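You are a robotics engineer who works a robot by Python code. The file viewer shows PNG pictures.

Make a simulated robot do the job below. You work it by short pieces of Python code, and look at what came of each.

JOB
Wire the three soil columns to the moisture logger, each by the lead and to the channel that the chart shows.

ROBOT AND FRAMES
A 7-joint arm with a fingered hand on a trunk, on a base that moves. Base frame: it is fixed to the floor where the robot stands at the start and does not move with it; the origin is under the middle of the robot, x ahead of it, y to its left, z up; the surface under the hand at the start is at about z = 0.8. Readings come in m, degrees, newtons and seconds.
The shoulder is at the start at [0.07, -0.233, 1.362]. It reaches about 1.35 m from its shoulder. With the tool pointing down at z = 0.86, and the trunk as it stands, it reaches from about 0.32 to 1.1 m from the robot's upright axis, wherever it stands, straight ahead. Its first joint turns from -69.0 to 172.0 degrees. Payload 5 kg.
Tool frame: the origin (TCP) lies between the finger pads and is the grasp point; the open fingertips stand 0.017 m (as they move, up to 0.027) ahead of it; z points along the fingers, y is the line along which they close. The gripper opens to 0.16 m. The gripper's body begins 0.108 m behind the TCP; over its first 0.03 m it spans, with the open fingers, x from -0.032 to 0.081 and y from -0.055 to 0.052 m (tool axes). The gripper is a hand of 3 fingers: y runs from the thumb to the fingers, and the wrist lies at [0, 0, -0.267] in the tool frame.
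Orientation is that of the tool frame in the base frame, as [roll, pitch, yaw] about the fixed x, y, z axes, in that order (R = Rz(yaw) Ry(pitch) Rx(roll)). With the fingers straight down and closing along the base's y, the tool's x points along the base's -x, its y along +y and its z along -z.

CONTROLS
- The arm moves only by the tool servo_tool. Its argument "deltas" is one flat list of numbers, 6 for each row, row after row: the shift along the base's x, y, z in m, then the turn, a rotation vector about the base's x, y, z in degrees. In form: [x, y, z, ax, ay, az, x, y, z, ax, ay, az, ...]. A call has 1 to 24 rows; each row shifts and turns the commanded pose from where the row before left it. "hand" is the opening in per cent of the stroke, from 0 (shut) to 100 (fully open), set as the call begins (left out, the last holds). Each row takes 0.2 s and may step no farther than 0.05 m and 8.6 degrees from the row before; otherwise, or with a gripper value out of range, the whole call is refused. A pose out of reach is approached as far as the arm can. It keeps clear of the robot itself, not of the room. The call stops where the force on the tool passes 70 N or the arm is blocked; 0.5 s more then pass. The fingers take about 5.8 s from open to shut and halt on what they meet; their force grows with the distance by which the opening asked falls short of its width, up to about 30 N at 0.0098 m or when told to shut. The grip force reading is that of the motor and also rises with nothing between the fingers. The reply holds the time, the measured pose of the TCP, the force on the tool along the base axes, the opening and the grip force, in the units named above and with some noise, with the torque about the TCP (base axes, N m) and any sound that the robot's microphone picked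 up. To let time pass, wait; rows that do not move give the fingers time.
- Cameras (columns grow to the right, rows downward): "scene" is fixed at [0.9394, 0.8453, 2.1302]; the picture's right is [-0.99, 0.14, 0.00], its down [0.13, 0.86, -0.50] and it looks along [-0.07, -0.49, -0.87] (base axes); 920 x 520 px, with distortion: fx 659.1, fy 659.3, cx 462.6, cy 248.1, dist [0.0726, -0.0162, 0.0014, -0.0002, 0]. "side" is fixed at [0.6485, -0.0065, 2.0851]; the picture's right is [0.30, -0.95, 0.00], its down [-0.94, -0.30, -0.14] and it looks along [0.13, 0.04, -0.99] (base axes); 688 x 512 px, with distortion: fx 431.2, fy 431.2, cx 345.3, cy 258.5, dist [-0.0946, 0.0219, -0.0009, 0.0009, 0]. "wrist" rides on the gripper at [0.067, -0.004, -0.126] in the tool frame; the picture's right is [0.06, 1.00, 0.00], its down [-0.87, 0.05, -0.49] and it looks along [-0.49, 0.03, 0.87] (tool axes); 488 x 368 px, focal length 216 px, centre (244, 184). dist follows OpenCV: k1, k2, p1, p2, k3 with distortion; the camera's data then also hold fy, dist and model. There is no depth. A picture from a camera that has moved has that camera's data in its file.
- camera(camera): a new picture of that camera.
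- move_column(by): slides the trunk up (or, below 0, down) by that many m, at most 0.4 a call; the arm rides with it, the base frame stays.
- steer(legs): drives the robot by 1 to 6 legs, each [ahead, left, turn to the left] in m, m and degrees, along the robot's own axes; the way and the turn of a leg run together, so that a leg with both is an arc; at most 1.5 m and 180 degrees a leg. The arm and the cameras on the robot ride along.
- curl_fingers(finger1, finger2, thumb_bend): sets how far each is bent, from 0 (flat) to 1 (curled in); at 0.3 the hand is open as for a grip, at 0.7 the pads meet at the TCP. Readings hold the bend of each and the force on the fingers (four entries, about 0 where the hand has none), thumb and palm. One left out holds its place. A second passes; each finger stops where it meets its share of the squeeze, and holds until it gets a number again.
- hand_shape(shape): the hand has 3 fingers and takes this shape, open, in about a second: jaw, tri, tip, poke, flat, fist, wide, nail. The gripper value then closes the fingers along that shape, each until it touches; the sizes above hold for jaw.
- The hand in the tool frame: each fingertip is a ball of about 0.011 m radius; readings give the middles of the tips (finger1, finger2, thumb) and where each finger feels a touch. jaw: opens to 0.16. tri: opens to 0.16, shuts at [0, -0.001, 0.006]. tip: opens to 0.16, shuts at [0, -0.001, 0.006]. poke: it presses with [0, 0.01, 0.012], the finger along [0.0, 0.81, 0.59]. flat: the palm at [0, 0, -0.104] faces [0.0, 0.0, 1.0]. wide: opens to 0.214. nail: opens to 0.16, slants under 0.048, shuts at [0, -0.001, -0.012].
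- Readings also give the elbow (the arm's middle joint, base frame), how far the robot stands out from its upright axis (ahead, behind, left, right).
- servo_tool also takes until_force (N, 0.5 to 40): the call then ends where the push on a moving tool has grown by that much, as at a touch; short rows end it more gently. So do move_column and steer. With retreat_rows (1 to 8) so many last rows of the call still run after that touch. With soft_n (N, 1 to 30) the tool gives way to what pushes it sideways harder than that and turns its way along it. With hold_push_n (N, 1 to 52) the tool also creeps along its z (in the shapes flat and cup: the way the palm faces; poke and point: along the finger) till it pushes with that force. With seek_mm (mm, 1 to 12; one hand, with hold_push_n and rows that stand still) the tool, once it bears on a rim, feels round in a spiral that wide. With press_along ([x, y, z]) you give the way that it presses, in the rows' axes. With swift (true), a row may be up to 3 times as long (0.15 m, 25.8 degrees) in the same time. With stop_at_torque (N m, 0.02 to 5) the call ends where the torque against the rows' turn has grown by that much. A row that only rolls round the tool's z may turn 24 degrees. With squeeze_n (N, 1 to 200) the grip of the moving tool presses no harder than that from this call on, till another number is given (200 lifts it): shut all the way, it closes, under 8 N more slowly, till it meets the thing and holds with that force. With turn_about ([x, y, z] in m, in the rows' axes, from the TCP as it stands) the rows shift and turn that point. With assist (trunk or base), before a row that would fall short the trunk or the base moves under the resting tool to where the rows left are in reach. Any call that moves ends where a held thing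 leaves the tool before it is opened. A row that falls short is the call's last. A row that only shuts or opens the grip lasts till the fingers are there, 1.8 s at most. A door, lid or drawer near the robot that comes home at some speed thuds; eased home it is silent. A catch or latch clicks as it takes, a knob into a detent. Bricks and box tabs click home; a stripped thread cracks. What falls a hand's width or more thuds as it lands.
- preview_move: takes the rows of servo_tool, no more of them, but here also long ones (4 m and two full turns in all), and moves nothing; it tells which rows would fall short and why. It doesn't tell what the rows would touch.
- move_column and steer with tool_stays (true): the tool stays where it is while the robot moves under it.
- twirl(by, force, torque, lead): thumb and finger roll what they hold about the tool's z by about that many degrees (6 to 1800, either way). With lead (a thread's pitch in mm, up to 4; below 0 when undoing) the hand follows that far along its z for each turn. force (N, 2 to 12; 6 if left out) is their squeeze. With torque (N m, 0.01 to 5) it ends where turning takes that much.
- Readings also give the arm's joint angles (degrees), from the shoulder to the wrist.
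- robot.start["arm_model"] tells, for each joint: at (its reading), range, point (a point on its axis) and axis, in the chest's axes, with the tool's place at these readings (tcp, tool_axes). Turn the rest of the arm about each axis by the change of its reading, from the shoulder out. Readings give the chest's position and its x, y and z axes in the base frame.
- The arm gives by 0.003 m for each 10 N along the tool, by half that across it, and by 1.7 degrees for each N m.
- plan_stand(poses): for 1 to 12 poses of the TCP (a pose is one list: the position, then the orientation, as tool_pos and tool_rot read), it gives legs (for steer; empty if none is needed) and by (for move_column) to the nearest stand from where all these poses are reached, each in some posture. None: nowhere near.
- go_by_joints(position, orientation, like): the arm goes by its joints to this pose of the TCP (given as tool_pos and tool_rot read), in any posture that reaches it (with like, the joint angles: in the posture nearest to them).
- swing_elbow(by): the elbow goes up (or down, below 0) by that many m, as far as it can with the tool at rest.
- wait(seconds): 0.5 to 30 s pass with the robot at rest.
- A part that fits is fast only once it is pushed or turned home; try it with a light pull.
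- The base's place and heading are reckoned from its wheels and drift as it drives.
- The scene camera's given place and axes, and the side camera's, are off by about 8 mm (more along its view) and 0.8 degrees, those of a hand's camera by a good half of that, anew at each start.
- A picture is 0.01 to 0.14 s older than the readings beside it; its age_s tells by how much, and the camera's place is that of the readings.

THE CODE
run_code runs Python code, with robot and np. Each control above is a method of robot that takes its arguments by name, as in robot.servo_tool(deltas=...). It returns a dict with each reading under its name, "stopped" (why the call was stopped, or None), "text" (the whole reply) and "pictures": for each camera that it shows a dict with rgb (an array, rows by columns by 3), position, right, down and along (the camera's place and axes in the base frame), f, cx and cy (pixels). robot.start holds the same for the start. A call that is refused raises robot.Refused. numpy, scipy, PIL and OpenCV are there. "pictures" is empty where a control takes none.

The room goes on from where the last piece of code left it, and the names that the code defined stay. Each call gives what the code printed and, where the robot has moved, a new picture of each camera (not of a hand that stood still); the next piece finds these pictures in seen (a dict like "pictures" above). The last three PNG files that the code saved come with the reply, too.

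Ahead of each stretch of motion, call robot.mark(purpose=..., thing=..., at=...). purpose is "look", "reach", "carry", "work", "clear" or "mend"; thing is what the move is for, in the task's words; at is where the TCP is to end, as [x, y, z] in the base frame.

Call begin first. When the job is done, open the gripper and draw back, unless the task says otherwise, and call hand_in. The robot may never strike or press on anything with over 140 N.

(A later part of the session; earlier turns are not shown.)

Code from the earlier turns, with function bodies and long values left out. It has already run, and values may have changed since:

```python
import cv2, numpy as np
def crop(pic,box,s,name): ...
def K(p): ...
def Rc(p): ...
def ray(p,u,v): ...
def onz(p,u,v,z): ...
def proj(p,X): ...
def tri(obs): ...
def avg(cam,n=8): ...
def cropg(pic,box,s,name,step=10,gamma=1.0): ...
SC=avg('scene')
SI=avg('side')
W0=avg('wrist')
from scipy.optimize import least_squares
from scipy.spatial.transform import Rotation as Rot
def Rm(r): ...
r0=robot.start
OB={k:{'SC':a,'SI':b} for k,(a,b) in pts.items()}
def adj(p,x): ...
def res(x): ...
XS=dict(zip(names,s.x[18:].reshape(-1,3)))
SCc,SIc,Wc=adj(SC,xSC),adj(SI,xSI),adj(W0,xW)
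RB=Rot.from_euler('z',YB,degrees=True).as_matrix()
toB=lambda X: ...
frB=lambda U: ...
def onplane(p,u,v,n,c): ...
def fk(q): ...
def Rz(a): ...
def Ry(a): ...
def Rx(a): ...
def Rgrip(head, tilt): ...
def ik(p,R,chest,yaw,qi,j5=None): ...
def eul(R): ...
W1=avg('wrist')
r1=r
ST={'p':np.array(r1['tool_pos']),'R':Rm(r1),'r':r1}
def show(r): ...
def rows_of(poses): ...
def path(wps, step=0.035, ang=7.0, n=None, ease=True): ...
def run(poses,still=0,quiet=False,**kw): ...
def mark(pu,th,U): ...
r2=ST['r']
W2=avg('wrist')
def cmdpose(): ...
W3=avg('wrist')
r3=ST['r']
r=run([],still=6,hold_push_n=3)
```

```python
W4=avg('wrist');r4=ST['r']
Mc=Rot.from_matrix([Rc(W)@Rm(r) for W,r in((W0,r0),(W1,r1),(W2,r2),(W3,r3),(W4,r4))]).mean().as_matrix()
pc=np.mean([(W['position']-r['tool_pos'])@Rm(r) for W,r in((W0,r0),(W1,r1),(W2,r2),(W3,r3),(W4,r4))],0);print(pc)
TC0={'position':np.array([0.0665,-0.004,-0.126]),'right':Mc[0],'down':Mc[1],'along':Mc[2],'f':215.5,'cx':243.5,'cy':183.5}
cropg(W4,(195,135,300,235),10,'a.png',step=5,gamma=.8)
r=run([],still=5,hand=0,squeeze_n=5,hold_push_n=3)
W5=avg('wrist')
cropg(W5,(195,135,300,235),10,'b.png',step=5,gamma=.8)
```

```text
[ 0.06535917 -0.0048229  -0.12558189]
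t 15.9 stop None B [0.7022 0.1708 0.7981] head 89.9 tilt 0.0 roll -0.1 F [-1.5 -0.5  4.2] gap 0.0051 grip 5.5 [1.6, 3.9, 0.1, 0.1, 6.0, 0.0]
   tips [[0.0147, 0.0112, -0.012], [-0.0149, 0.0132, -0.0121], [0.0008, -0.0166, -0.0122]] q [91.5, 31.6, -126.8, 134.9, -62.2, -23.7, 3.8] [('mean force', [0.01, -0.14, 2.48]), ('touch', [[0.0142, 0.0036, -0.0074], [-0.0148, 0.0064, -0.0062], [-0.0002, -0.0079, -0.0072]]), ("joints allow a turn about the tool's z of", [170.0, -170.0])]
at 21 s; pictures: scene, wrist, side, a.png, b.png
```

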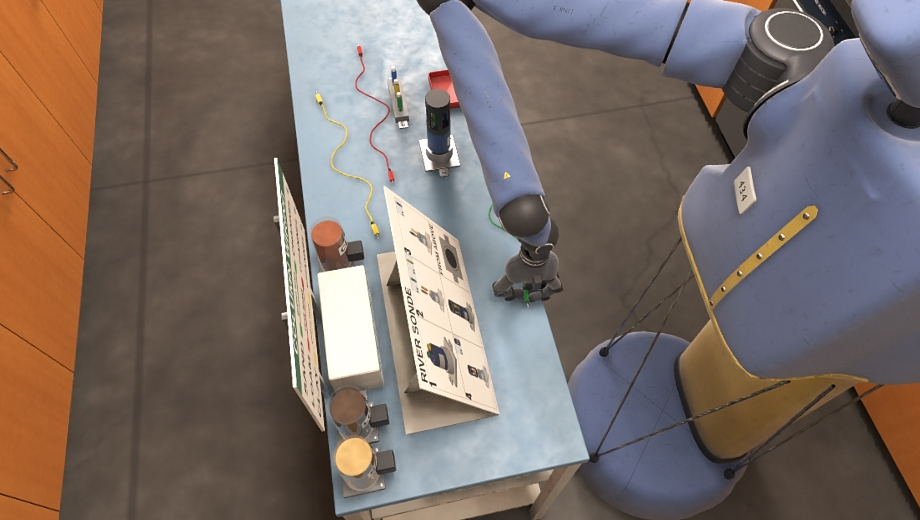

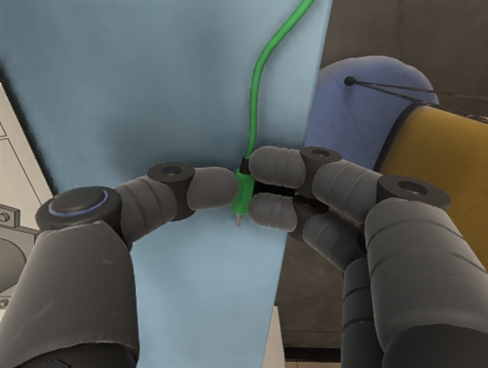

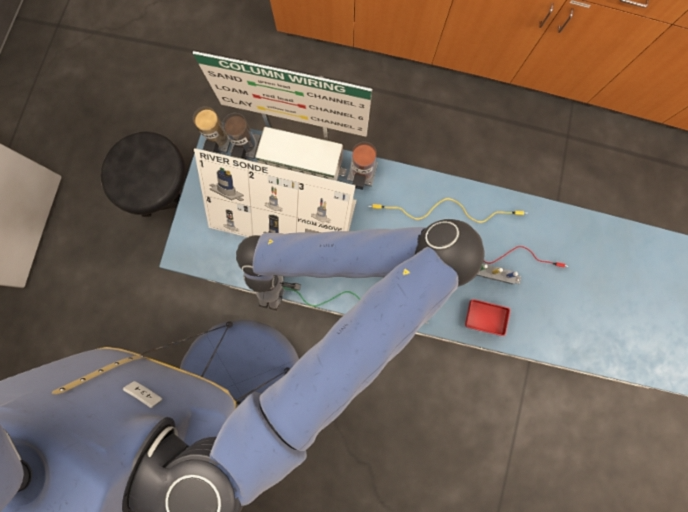

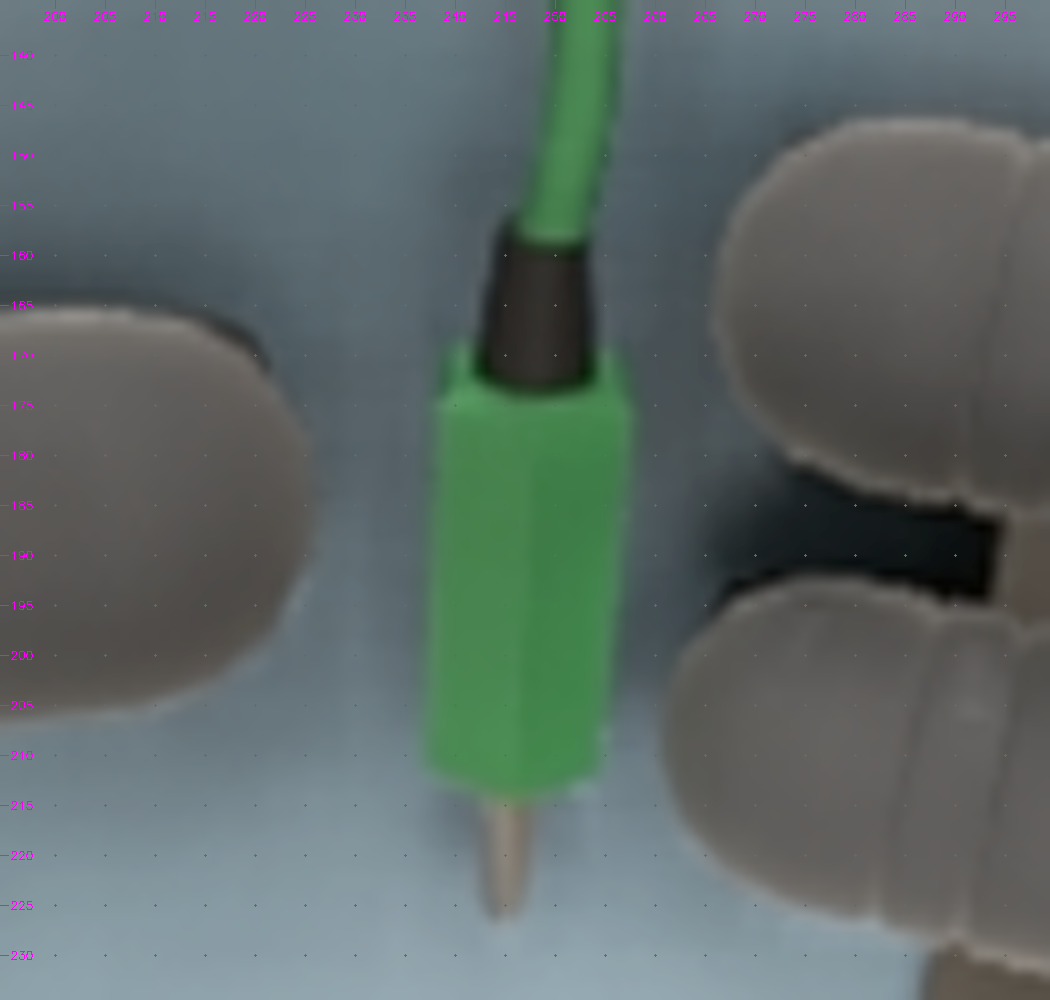

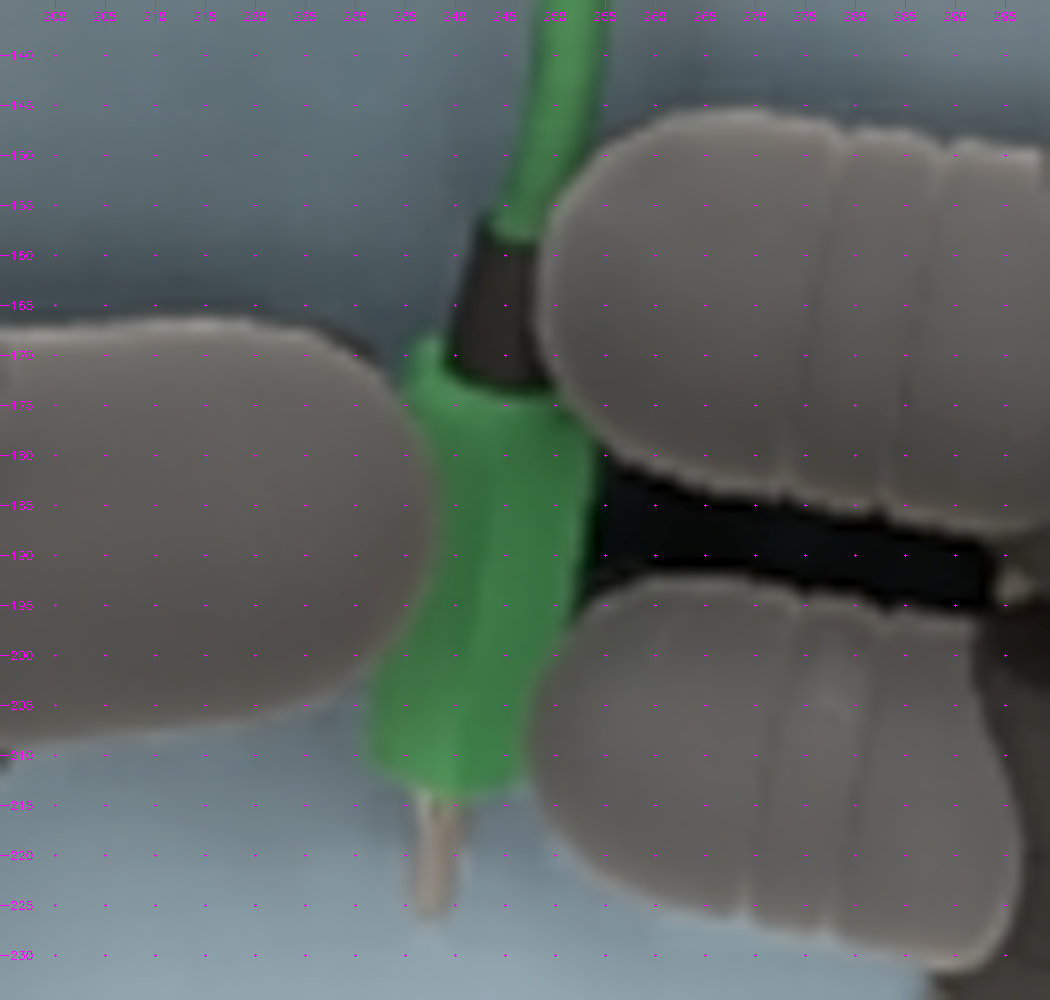

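```python
def UB(): return toB(ST['p'])
def HB(): return RB.T@ST['R']
mark('carry','green lead',(1.0,0.478,0.835))
ST['p']=cmdpose()
r=run(path([(UB()+[0,0,0.024],HB())],n=3))
print(r.get('touch'))
W6=avg('wrist',4)
cropg(W6,(195,135,300,235),10,'a.png',step=5,gamma=.8)
for nm,uv in(('boot end',(249,156.3)),('body rear',(248.2,171.5)),('front',(245.8,209.5)),('pin tip',(244.7,226.3))):
    print(nm,onz(TC0,*uv,-0.0065).round(4))
```

```text
t 23.7 stop None B [0.7023 0.171  0.8207] head 89.8 tilt 0.0 roll 0.1 F [-0.6  0.5  0.2] gap 0.0043 grip 4.6 [0.9, 1.9, 0.0, 0.0, 2.9, 0.0]
   tips [[0.0147, 0.0112, -0.012], [-0.0146, 0.0128, -0.0122], [-0.0005, -0.0156, -0.014]] q [93.4, 31.8, -125.7, 136.7, -63.5, -21.9, 5.7] [('touch', [[0.0131, 0.0029, -0.0062], [-0.0119, 0.0039, -0.0062], [-0.0026, -0.0065, -0.0061]]), ("joints allow a turn about the tool's z of", [170.0, -170.0])]
[[0.0131, 0.0029, -0.0062], [-0.0119, 0.0039, -0.0062], [-0.0026, -0.0065, -0.0061]]
boot end [ 0.0178  0.0023 -0.0065]
body rear [ 0.0078  0.0026 -0.0065]
front [-0.0212  0.003  -0.0065]
pin tip [-0.036   0.0032 -0.0065]
at 24 s; pictures: scene, wrist, side, a.png
```

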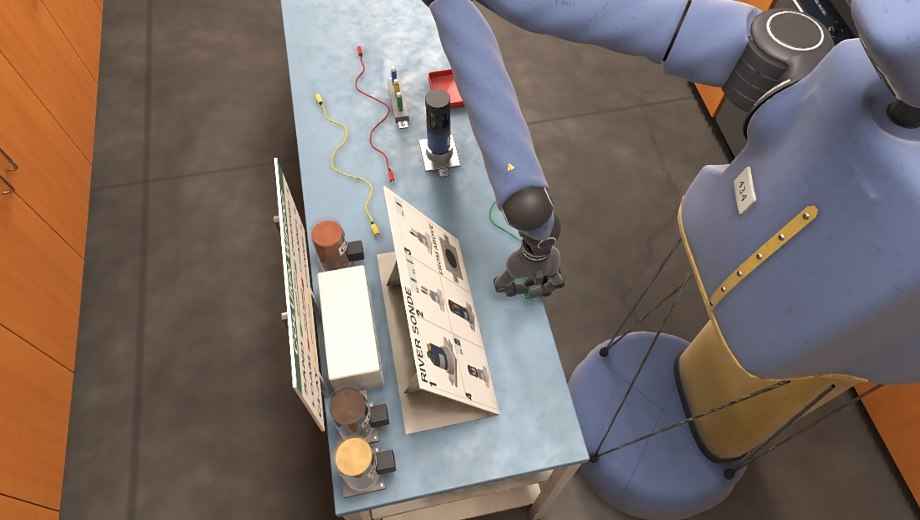

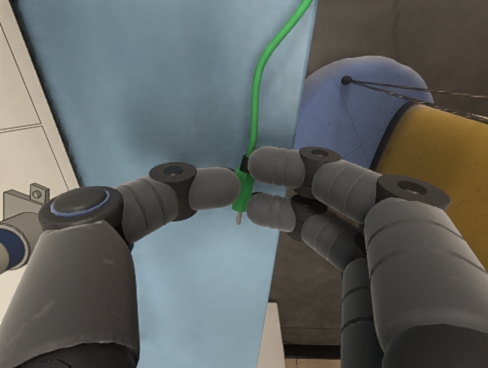

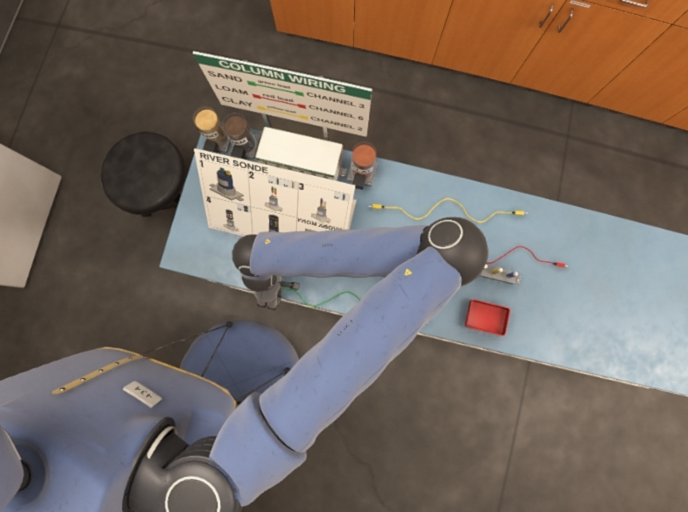

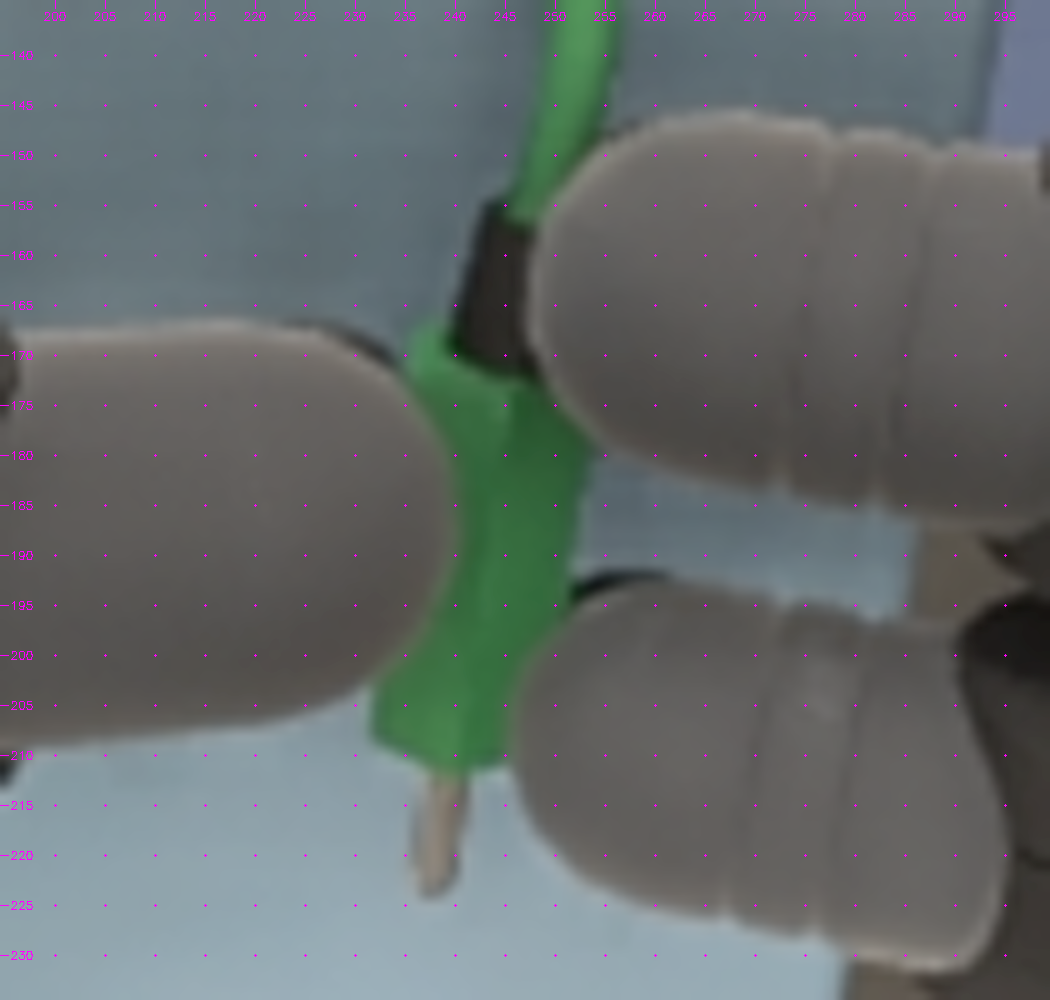

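```python
def preview(poses):
    p,R=ST['p'],ST['R']
    idx=np.unique(np.linspace(0,len(poses)-1,min(24,len(poses))).round().astype(int))
    return robot.preview_move(deltas=rows_of([poses[i] for i in idx]))['text'].split('\nfingertips')[0]
pp=path([((0.71,0.30,0.838),Rgrip(88,0)),((0.73,0.44,0.84),Rgrip(68,0)),((0.79,0.53,0.84),Rgrip(30,0)),((0.89,0.535,0.84),Rgrip(3,0)),((0.95,0.505,0.838),Rgrip(3,0)),((0.985,0.482,0.836),Rgrip(3,0))],step=0.03)
print(len(pp),preview(pp))
r=run(pp,squeeze_n=10)
W7=avg('wrist',6);r7=r
crop(np.rot90(W7['rgb'],2).copy(),(0,0,488,368),2.5,'a.png')
cropg(W7,(185,140,305,280),8,'b.png',step=5,gamma=.7)
```

```text
24 every row is in reach
t 29.0 stop None B [0.9837 0.4819 0.8356] head 3.2 tilt 0.0 roll 0.1 F [-0.7 -0.1 -0.8] gap 0.0019 grip 10.2 [3.7, 4.3, 0.0, 0.0, 8.3, 0.1]
   tips [[0.015, 0.01, -0.0114], [-0.0147, 0.0103, -0.0115], [-0.0007, -0.0147, -0.0126]] q [91.1, 0.9, -111.9, 87.7, -68.1, 1.7, 80.4] [('touch', [[0.0097, 0.0022, -0.0031], [-0.0131, 0.0033, -0.0066], [-0.004, -0.0058, -0.0048]]), ("joints allow a turn about the tool's z of", [90.0, -270.0])]
at 29 s; pictures: scene, wrist, side, a.png, b.png
```

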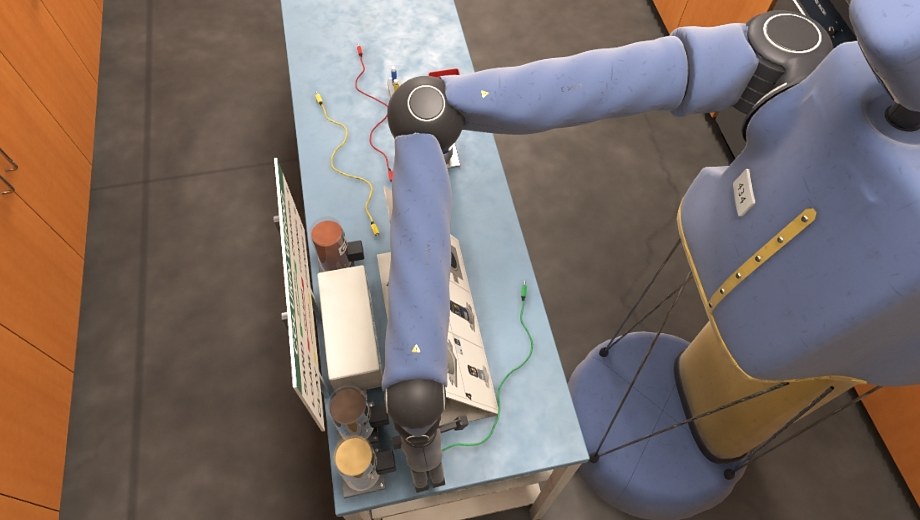

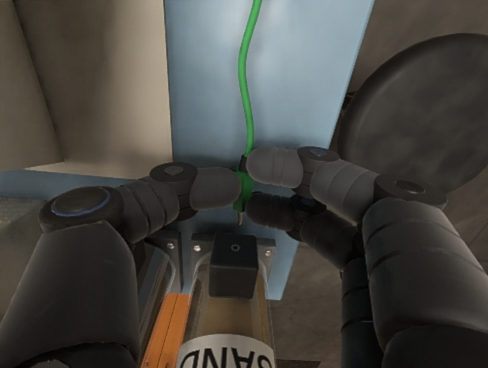

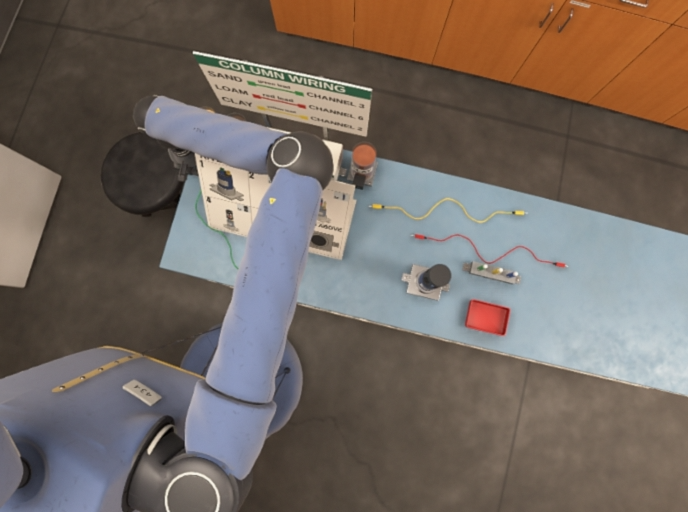

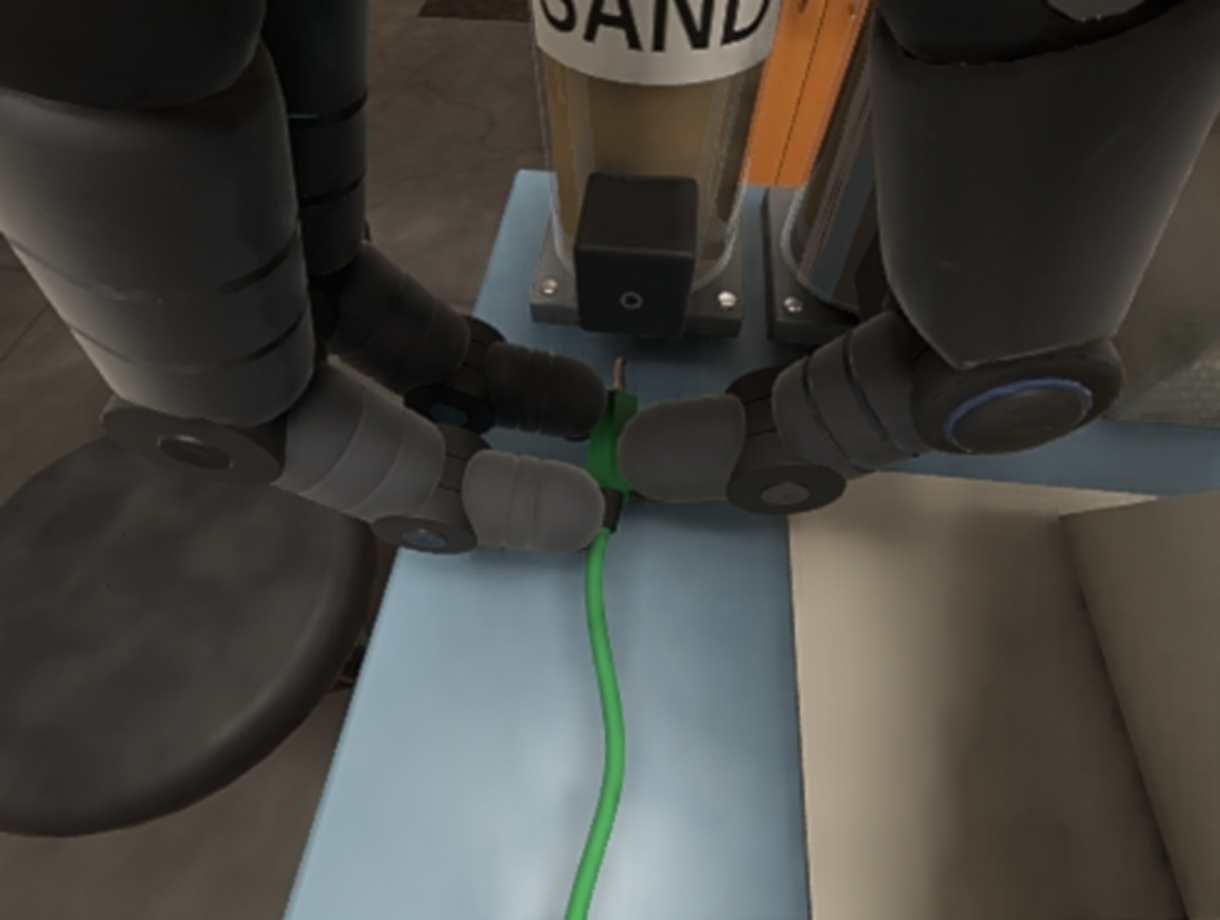

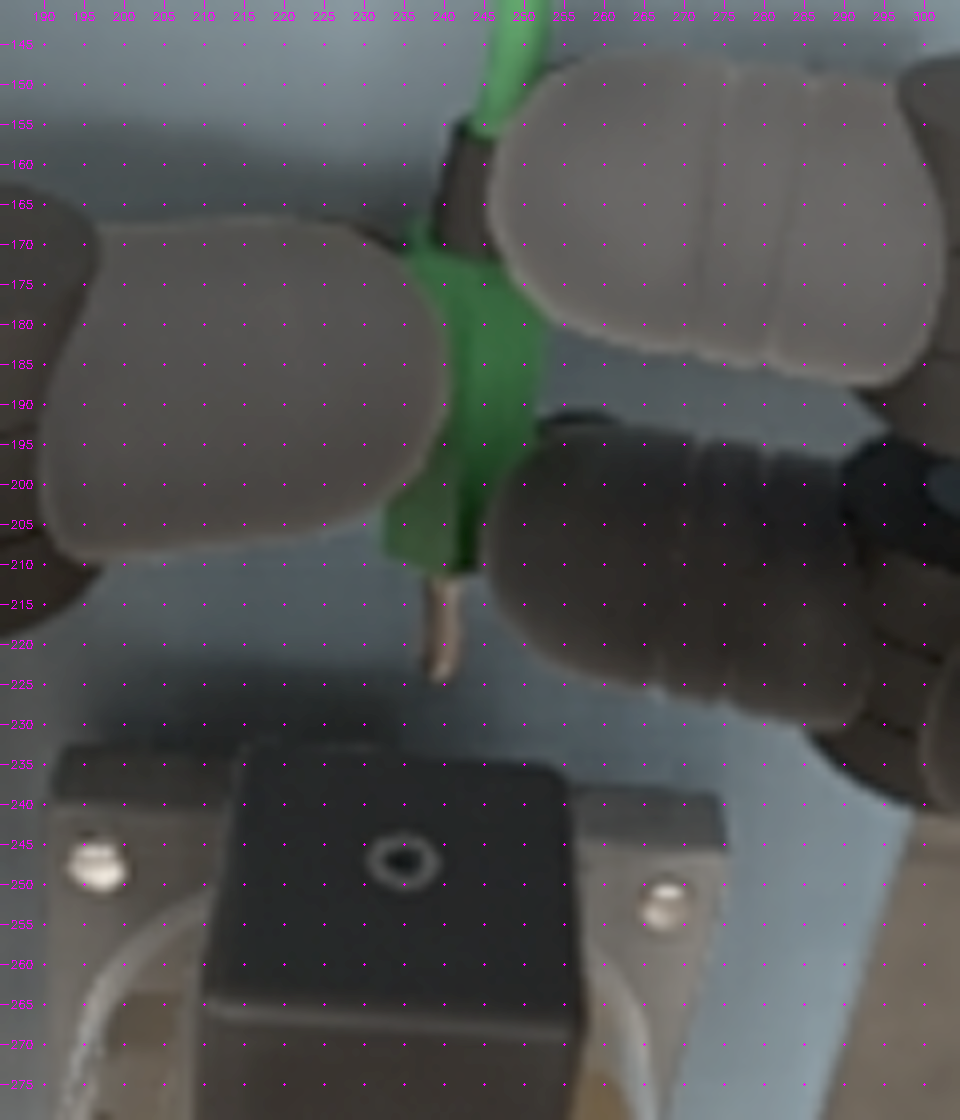

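```python
cropg(W7,(0,0,200,260),5,'a.png',step=10,gamma=.6)
cropg(W7,(150,215,300,320),8,'b.png',step=5,gamma=.6)
cropg(SC,(325,395,415,520),9,'c.png',step=5,gamma=.8)
```

```text
at 29 s; pictures: a.png, b.png, c.png
```

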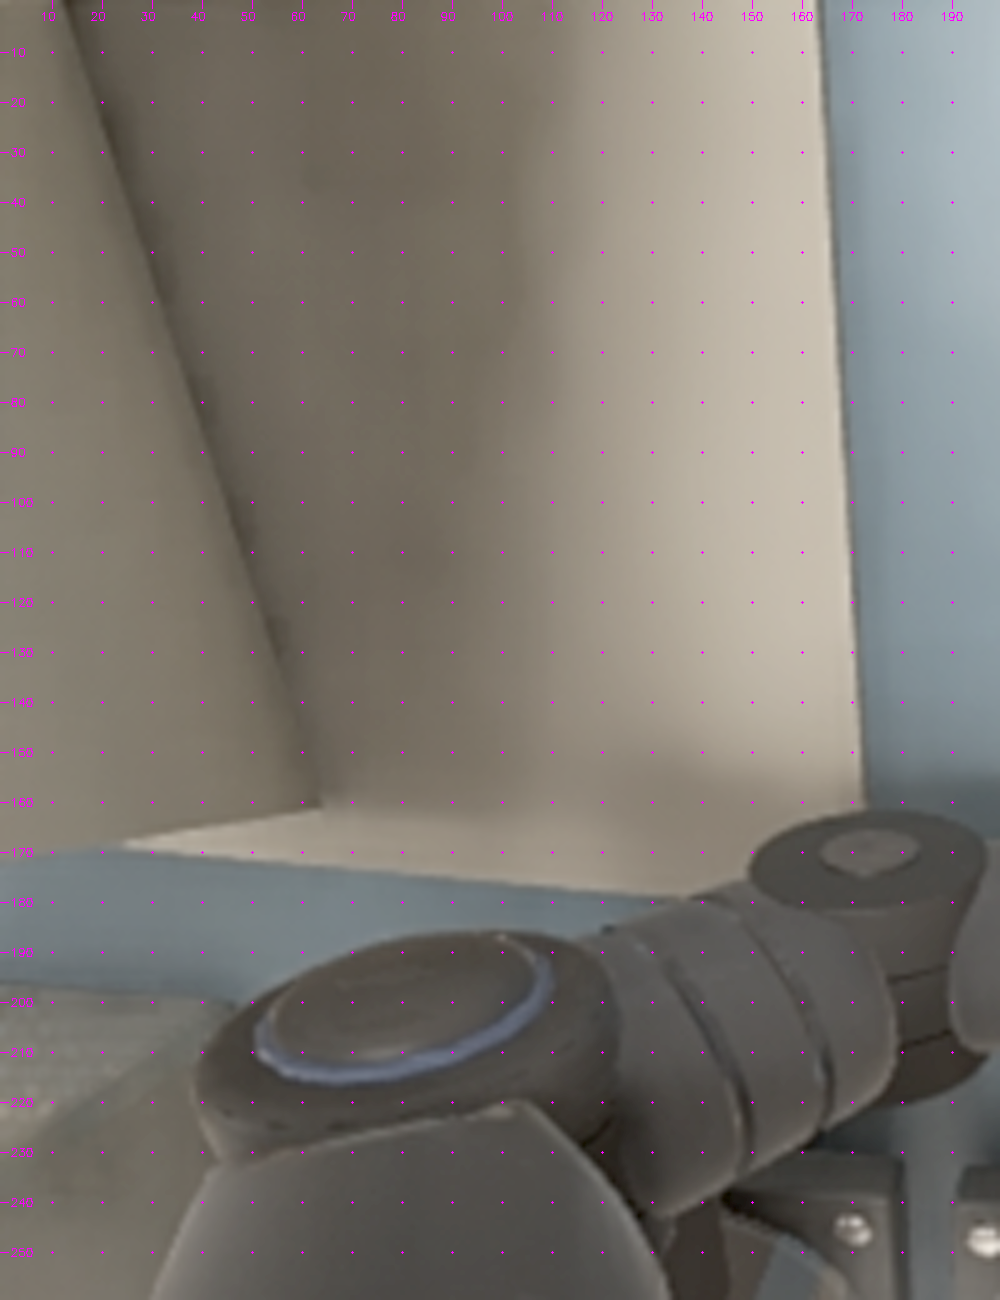

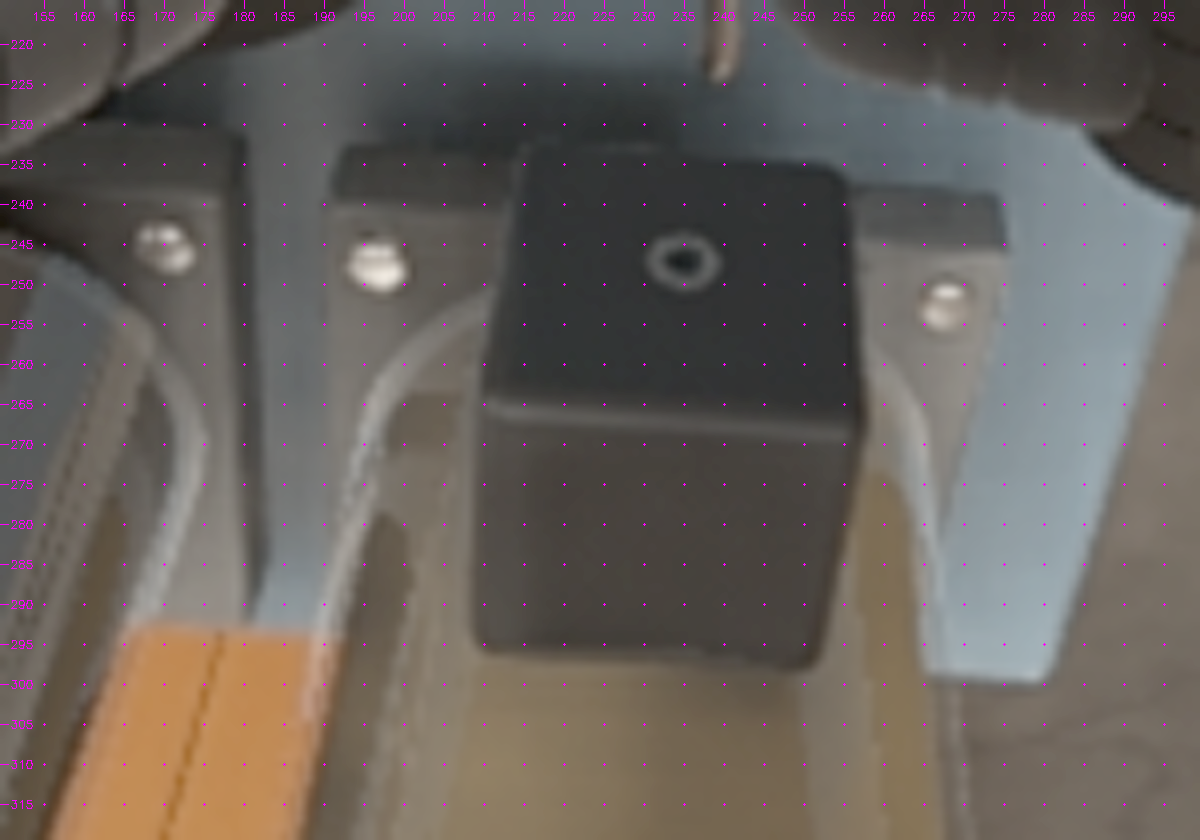

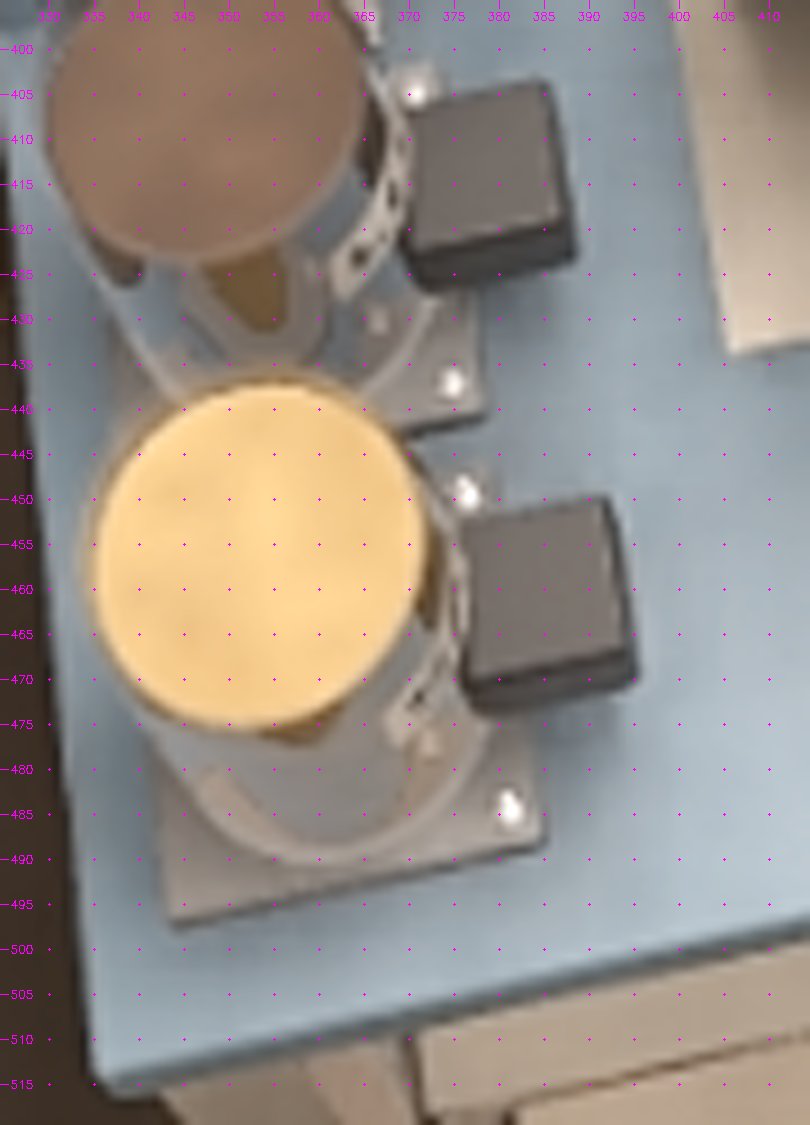

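```python
VW={'W0':(W0,r0),'W1':(W1,r1),'W2':(W2,r2),'W3':(W3,r3),'W4':(W4,r4),'W7':(W7,r7)}
def toolpose(W,r):
    Ra=Rc(W).T@Mc; R=Rot.from_matrix([Ra,Rm(r)]).mean().as_matrix()
    return 0.5*(np.array(r['tool_pos'])+W['position']-R@TC0['position']),R
def wcam(p,R,TC):
    q=dict(TC); q['position']=p+R@TC['position']
    for k in('right','down','along'): q[k]=R@TC[k]
    return q
for k,uv in {'sign top R':(143.8,178.3),'sign bot R':(181.5,38.2),'sign bot L':(411.7,35.8),'logger top BR':(227,210.5),'logger top BL':(337.7,209.7),'clay top':(188.7,207.7),'chart BR':(190,236.3),'red plug L':(88.7,111)}.items(): OB[k]['W1']=uv
OB['gusset L']={'SC':(404,392),'W7':(63.8,161.2)}
OB['sand box TR']={'SC':(392,449.7),'W7':(209.5,264.7)}
OB['sand box TL']={'SC':(394.4,466.5),'W7':(257.6,268.5)}
OB['sand screw R']={'SC':(376.4,449.3),'W7':(196.6,247.8)}
OB['sand screw L']={'SC':(381.3,484.3),'W7':(267.7,252.9)}
OB['loam screw L']={'SC':(374.9,437.1),'W7':(170.2,245.4)}
OB['table BL']={'SC':(335.3,513.7),'W7':(280.3,299.8)}
OB['g tip']={'W2':(243.5,173.8),'W3':(245,219.3),'W4':(244.7,226.3),'W0':(443,119.5),'SC':(529.8,306)}
OB['g rear']={'W2':(245.8,130.3),'W3':(248.2,166),'W4':(248.2,171.5)}
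LEVEL=[('sign top L','sign top R'),('chart TL','chart TR'),('logger top BL','logger top BR'),('logger top BL','logger top FL'),('sand top','clay top'),('sand box TR','sand box TL'),('sand box TR','clay box TFR'),('sand screw R','sand screw L'),('sand screw R','loam screw L')]
ZK={'table BL':.7997,'table FL':.7997,'g tip':.8055,'g rear':.8055}
TIPOBS=[((0.015,0.0243,-0.012),(290,166.5)),((-0.015,0.0243,-0.012),(283,210.5)),((0,-0.0255,-0.0123),(204,185.5)),((0.015,0.09,0.006),(386,160)),((0,-0.0924,0.005),(104.5,164))]
def BA():
    global TC,SCc,SIc,XS,CAMS,TP
    names=list(OB); vn=list(VW); tp={k:toolpose(*VW[k]) for k in vn}
    def cams(x):
        T=adj(TC0,x[12:18]); T['f']=TC0['f']*(1+x[18])
        C={'SC':adj(SC,x[:6]),'SI':adj(SI,x[6:12])}; TPs={}
        for i,k in enumerate(vn):
            d=x[19+6*i:25+6*i]; TPs[k]=(tp[k][0]+d[:3],cv2.Rodrigues(d[3:].copy())[0]@tp[k][1]); C[k]=wcam(*TPs[k],T)
        return C,T,TPs
    n0=19+6*len(vn); C,_,_=cams(np.zeros(n0))
    X0=np.array([XS[k] if k in XS else tri([(C[c],*uv) for c,uv in OB[k].items()])[0] for k in names])
    byc={c:([i for i,k in enumerate(names) if c in OB[k]],np.array([OB[k][c] for k in names if c in OB[k]])) for c in C}
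    def res(x):
        C,T,TPs=cams(x); X=x[n0:].reshape(-1,3); r=[]; g=lambda k:X[names.index(k)]
        for c,(ii,uv) in byc.items():
            if len(ii): r.append(((proj(C[c],X[ii])-uv)/.5).ravel())
        for i,s_ in enumerate((1,1,.45)): r+=[x[6*i:6*i+3]/(0.007*s_),x[6*i+3:6*i+6]/np.radians(0.6*s_)]
        r.append([x[18]/0.003])
        for i,k in enumerate(vn):
            d=x[19+6*i:25+6*i]; r+=[d[:3]/([.004,.004,.001] if k=='W0' else .0006),d[3:]/np.radians([.1,.1,.4] if k=='W0' else .1)]
        r.append(((proj(T,[a for a,b in TIPOBS])-[b for a,b in TIPOBS])/1.5).ravel())
        t0=np.array(r0['fingertips'])@TPs['W0'][1].T+TPs['W0'][0]
        r.append((proj(C['SC'],t0[:2])-[(531.7,81.5),(516.7,83)]).ravel()/1.5); r.append((proj(C['SI'],t0[:2])-[(381.3,331),(385,317.5)]).ravel()/1.5)
        r.append([(g(k)[2]-.806)/.0007 for k in names if 'plug' in k]); r.append([(g(k)[2]-z)/.0006 for k,z in ZK.items()])
        r.append([(g(a)[2]-g(b)[2])/.001 for a,b in LEVEL])
        return np.concatenate(r)
    s=least_squares(res,np.r_[np.zeros(n0),X0.ravel()],loss='soft_l1',x_scale=0.001)
    CAMS,TC,TP=cams(s.x); SCc,SIc=CAMS['SC'],CAMS['SI']; XS=dict(zip(names,s.x[n0:].reshape(-1,3)))
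    print('cost',s.cost,'wrist',s.x[12:15].round(4),np.degrees(s.x[15:18]).round(2),s.x[18]); print({k:(s.x[19+6*i:22+6*i]*1000).round(1).tolist() for i,k in enumerate(vn)})
BA()
for k in XS: print(k,toB(XS[k]).round(4),max(np.abs(proj(CAMS[c],XS[k])[0]-uv).max() for c,uv in OB[k].items()).round(1))
uf=toB(XS['sand box TR']+XS['sand box TL'])[0]/2
print(toB(onplane(CAMS['W7'],235,247.2,RB[:,0],uf-0.0005)))
for z in(-0.0045,-0.0055,-0.0065): print([onz(TC,*uv,z).round(4) for uv in((245,155),(239.7,224.5))])
print('on bench',[onz(TC,*uv,-0.0068).round(4) for uv in((249,156.3),(248.2,171.5),(245.8,209.5),(244.7,226.3))])
print(toB(TP['W7'][0]),toB(cmdpose()),UB())
```

```text
cost 26.54976814906115 wrist [-0.0019 -0.001   0.0035] [0.06 0.06 0.09] 0.003202370704416129
{'W0': [-0.2, -1.9, -0.1], 'W1': [-0.1, 0.1, -0.6], 'W2': [0.1, -0.3, -0.2], 'W3': [-0.1, 0.4, 0.3], 'W4': [-0.2, -0.4, -0.2], 'W7': [0.4, 0.2, 0.2]}
sign top L [0.9731 0.4259 1.0667] 1.1
sign top R [0.9748 0.0067 1.0671] 0.5
sign bot L [0.821  0.4241 0.8044] 0.3
sign bot R [0.825  0.0045 0.8048] 0.6
base back R [1.0174 0.0065 0.802 ] 0.3
logger top FL [1.0441 0.3195 0.8983] 0.5
logger top BL [1.1411 0.3205 0.8988] 0.6
logger top BR [1.1431 0.0822 0.8986] 0.3
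logger top FR [1.0457 0.0802 0.8945] 0.2
table FL [0.6661 0.5407 0.7997] 0.1
clay top [1.1109 0.0106 0.9338] 0.2
loam top [1.1076 0.3916 0.9384] 0.8
sand top [1.1067 0.4814 0.9339] 0.1
chart TL [1.15   0.4357 1.2114] 0.2
chart TR [1.1534 0.0161 1.2115] 0.3
chart BL [1.1486 0.4362 0.9707] 0.3
yellow plug L [ 1.0125 -0.0602  0.806 ] 0.1
yellow plug R [ 1.1052 -0.4946  0.806 ] 0.3
red plug L [ 0.9528 -0.2076  0.8061] 0.3
red plug R [ 0.9769 -0.652   0.8061] 0.4
green plug R [ 0.7049 -0.2661  0.806 ] 0.1
green plug L [0.7    0.1773 0.8064] 0.4
sonde top [ 0.8214 -0.2571  1.0031] 0.4
pg [ 0.8983 -0.4018  0.8806] 0.2
py [ 0.8994 -0.4473  0.8795] 0.2
pb [ 0.8998 -0.4923  0.8795] 0.2
chart BR [1.152  0.0154 0.9692] 0.5
clay box TFR [ 1.0458 -0.0049  0.8574] 0.1
clay box TFL [1.0455 0.0269 0.8567] 0.1
gusset L [1.0037 0.3419 0.8019] 0.1
sand box TR [1.0416 0.4646 0.8574] 0.6
sand box TL [1.0414 0.4973 0.8575] 0.3
sand screw R [1.0737 0.4479 0.8131] 0.1
sand screw L [1.0727 0.5142 0.8131] 0.0
loam screw L [1.0735 0.4239 0.813 ] 0.2
table BL [1.1641 0.5466 0.7995] 0.4
g tip [0.7006 0.2051 0.8056] 0.4
g rear [0.7011 0.163  0.8055] 0.1
[1.04098769 0.48120359 0.84021418]
[array([ 0.0173, -0.0014, -0.0045]), array([-0.0349, -0.0018, -0.0045])]
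[array([ 0.0177, -0.0014, -0.0055]), array([-0.0341, -0.0018, -0.0055])]
[array([ 0.0181, -0.0015, -0.0065]), array([-0.0332, -0.0018, -0.0065])]
on bench [array([ 0.0176,  0.0009, -0.0068]), array([ 0.0079,  0.0011, -0.0068]), array([-0.0201,  0.0015, -0.0068]), array([-0.0344,  0.0017, -0.0068])]
[0.98423769 0.48221255 0.83530405] [0.98466907 0.4819165  0.8365    ] [0.985 0.482 0.836]
at 29 s; pictures: scene, wrist, side
```

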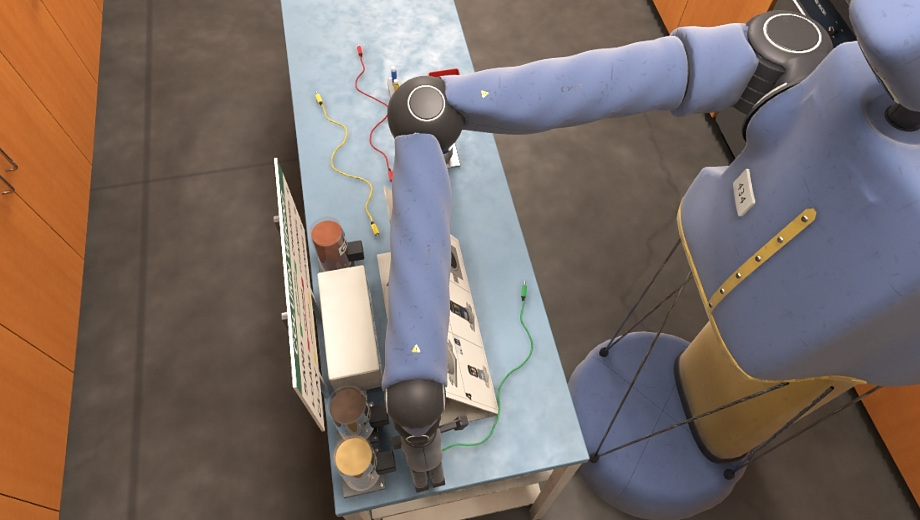

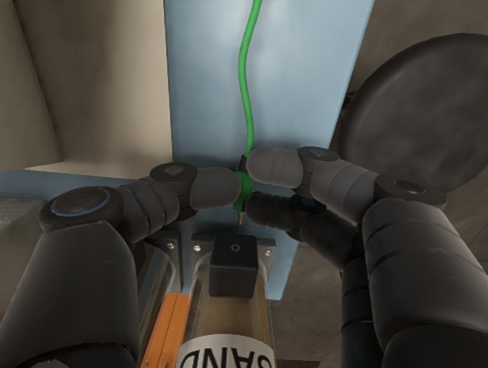

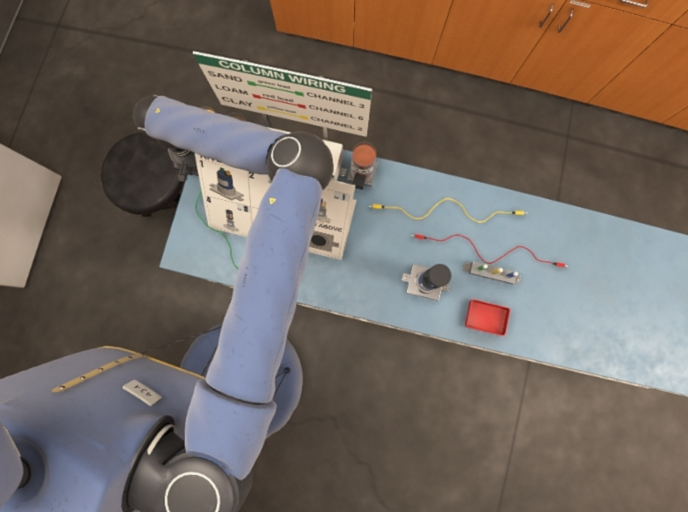

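```python
NB=Rz(0.5)[:,0]   # socket axis in bench frame
def tcp_for(sock,tip,H,depth): return np.array(sock)+NB*depth-H@np.array(tip)
def look(n=4):
    W=avg('wrist',n); p,R=toolpose(W,ST['r']); C=wcam(p,R,TC); C['rgb']=W['rgb']; C['tp']=(p,R); C['raw']=(W,ST['r']); return C
SAND=np.array([1.041,0.4812,0.8401]); tip=(-0.0341,-0.0018,-0.0055); H=Rgrip(1.5,0)
r=run(path([(tcp_for(SAND,tip,H,-0.002),H)],n=3))
C=look(); cropg(C,(210,150,275,250),11,'a.png',step=5,gamma=.55)
print(proj(C,frB(SAND)))
```

```text
t 30.0 stop None B [1.0047 0.4815 0.8337] head 1.8 tilt 0.2 roll 0.3 F [-2.4 -0.6  0.1] gap 0.0019 grip 10.3 [3.7, 4.3, 0.0, 0.1, 8.5, 0.0]
   tips [[0.015, 0.01, -0.0114], [-0.0147, 0.0103, -0.0115], [-0.0007, -0.0147, -0.0126]] q [90.7, 0.6, -111.8, 84.4, -68.2, 2.8, 79.3] [('touch', [[0.0096, 0.002, -0.0035], [-0.013, 0.0037, -0.0061], [-0.0041, -0.0058, -0.0048]]), ("joints allow a turn about the tool's z of", [100.0, -270.0])]
[[239.2229263  228.64400377]]
at 30 s; pictures: scene, wrist, side, a.png
```

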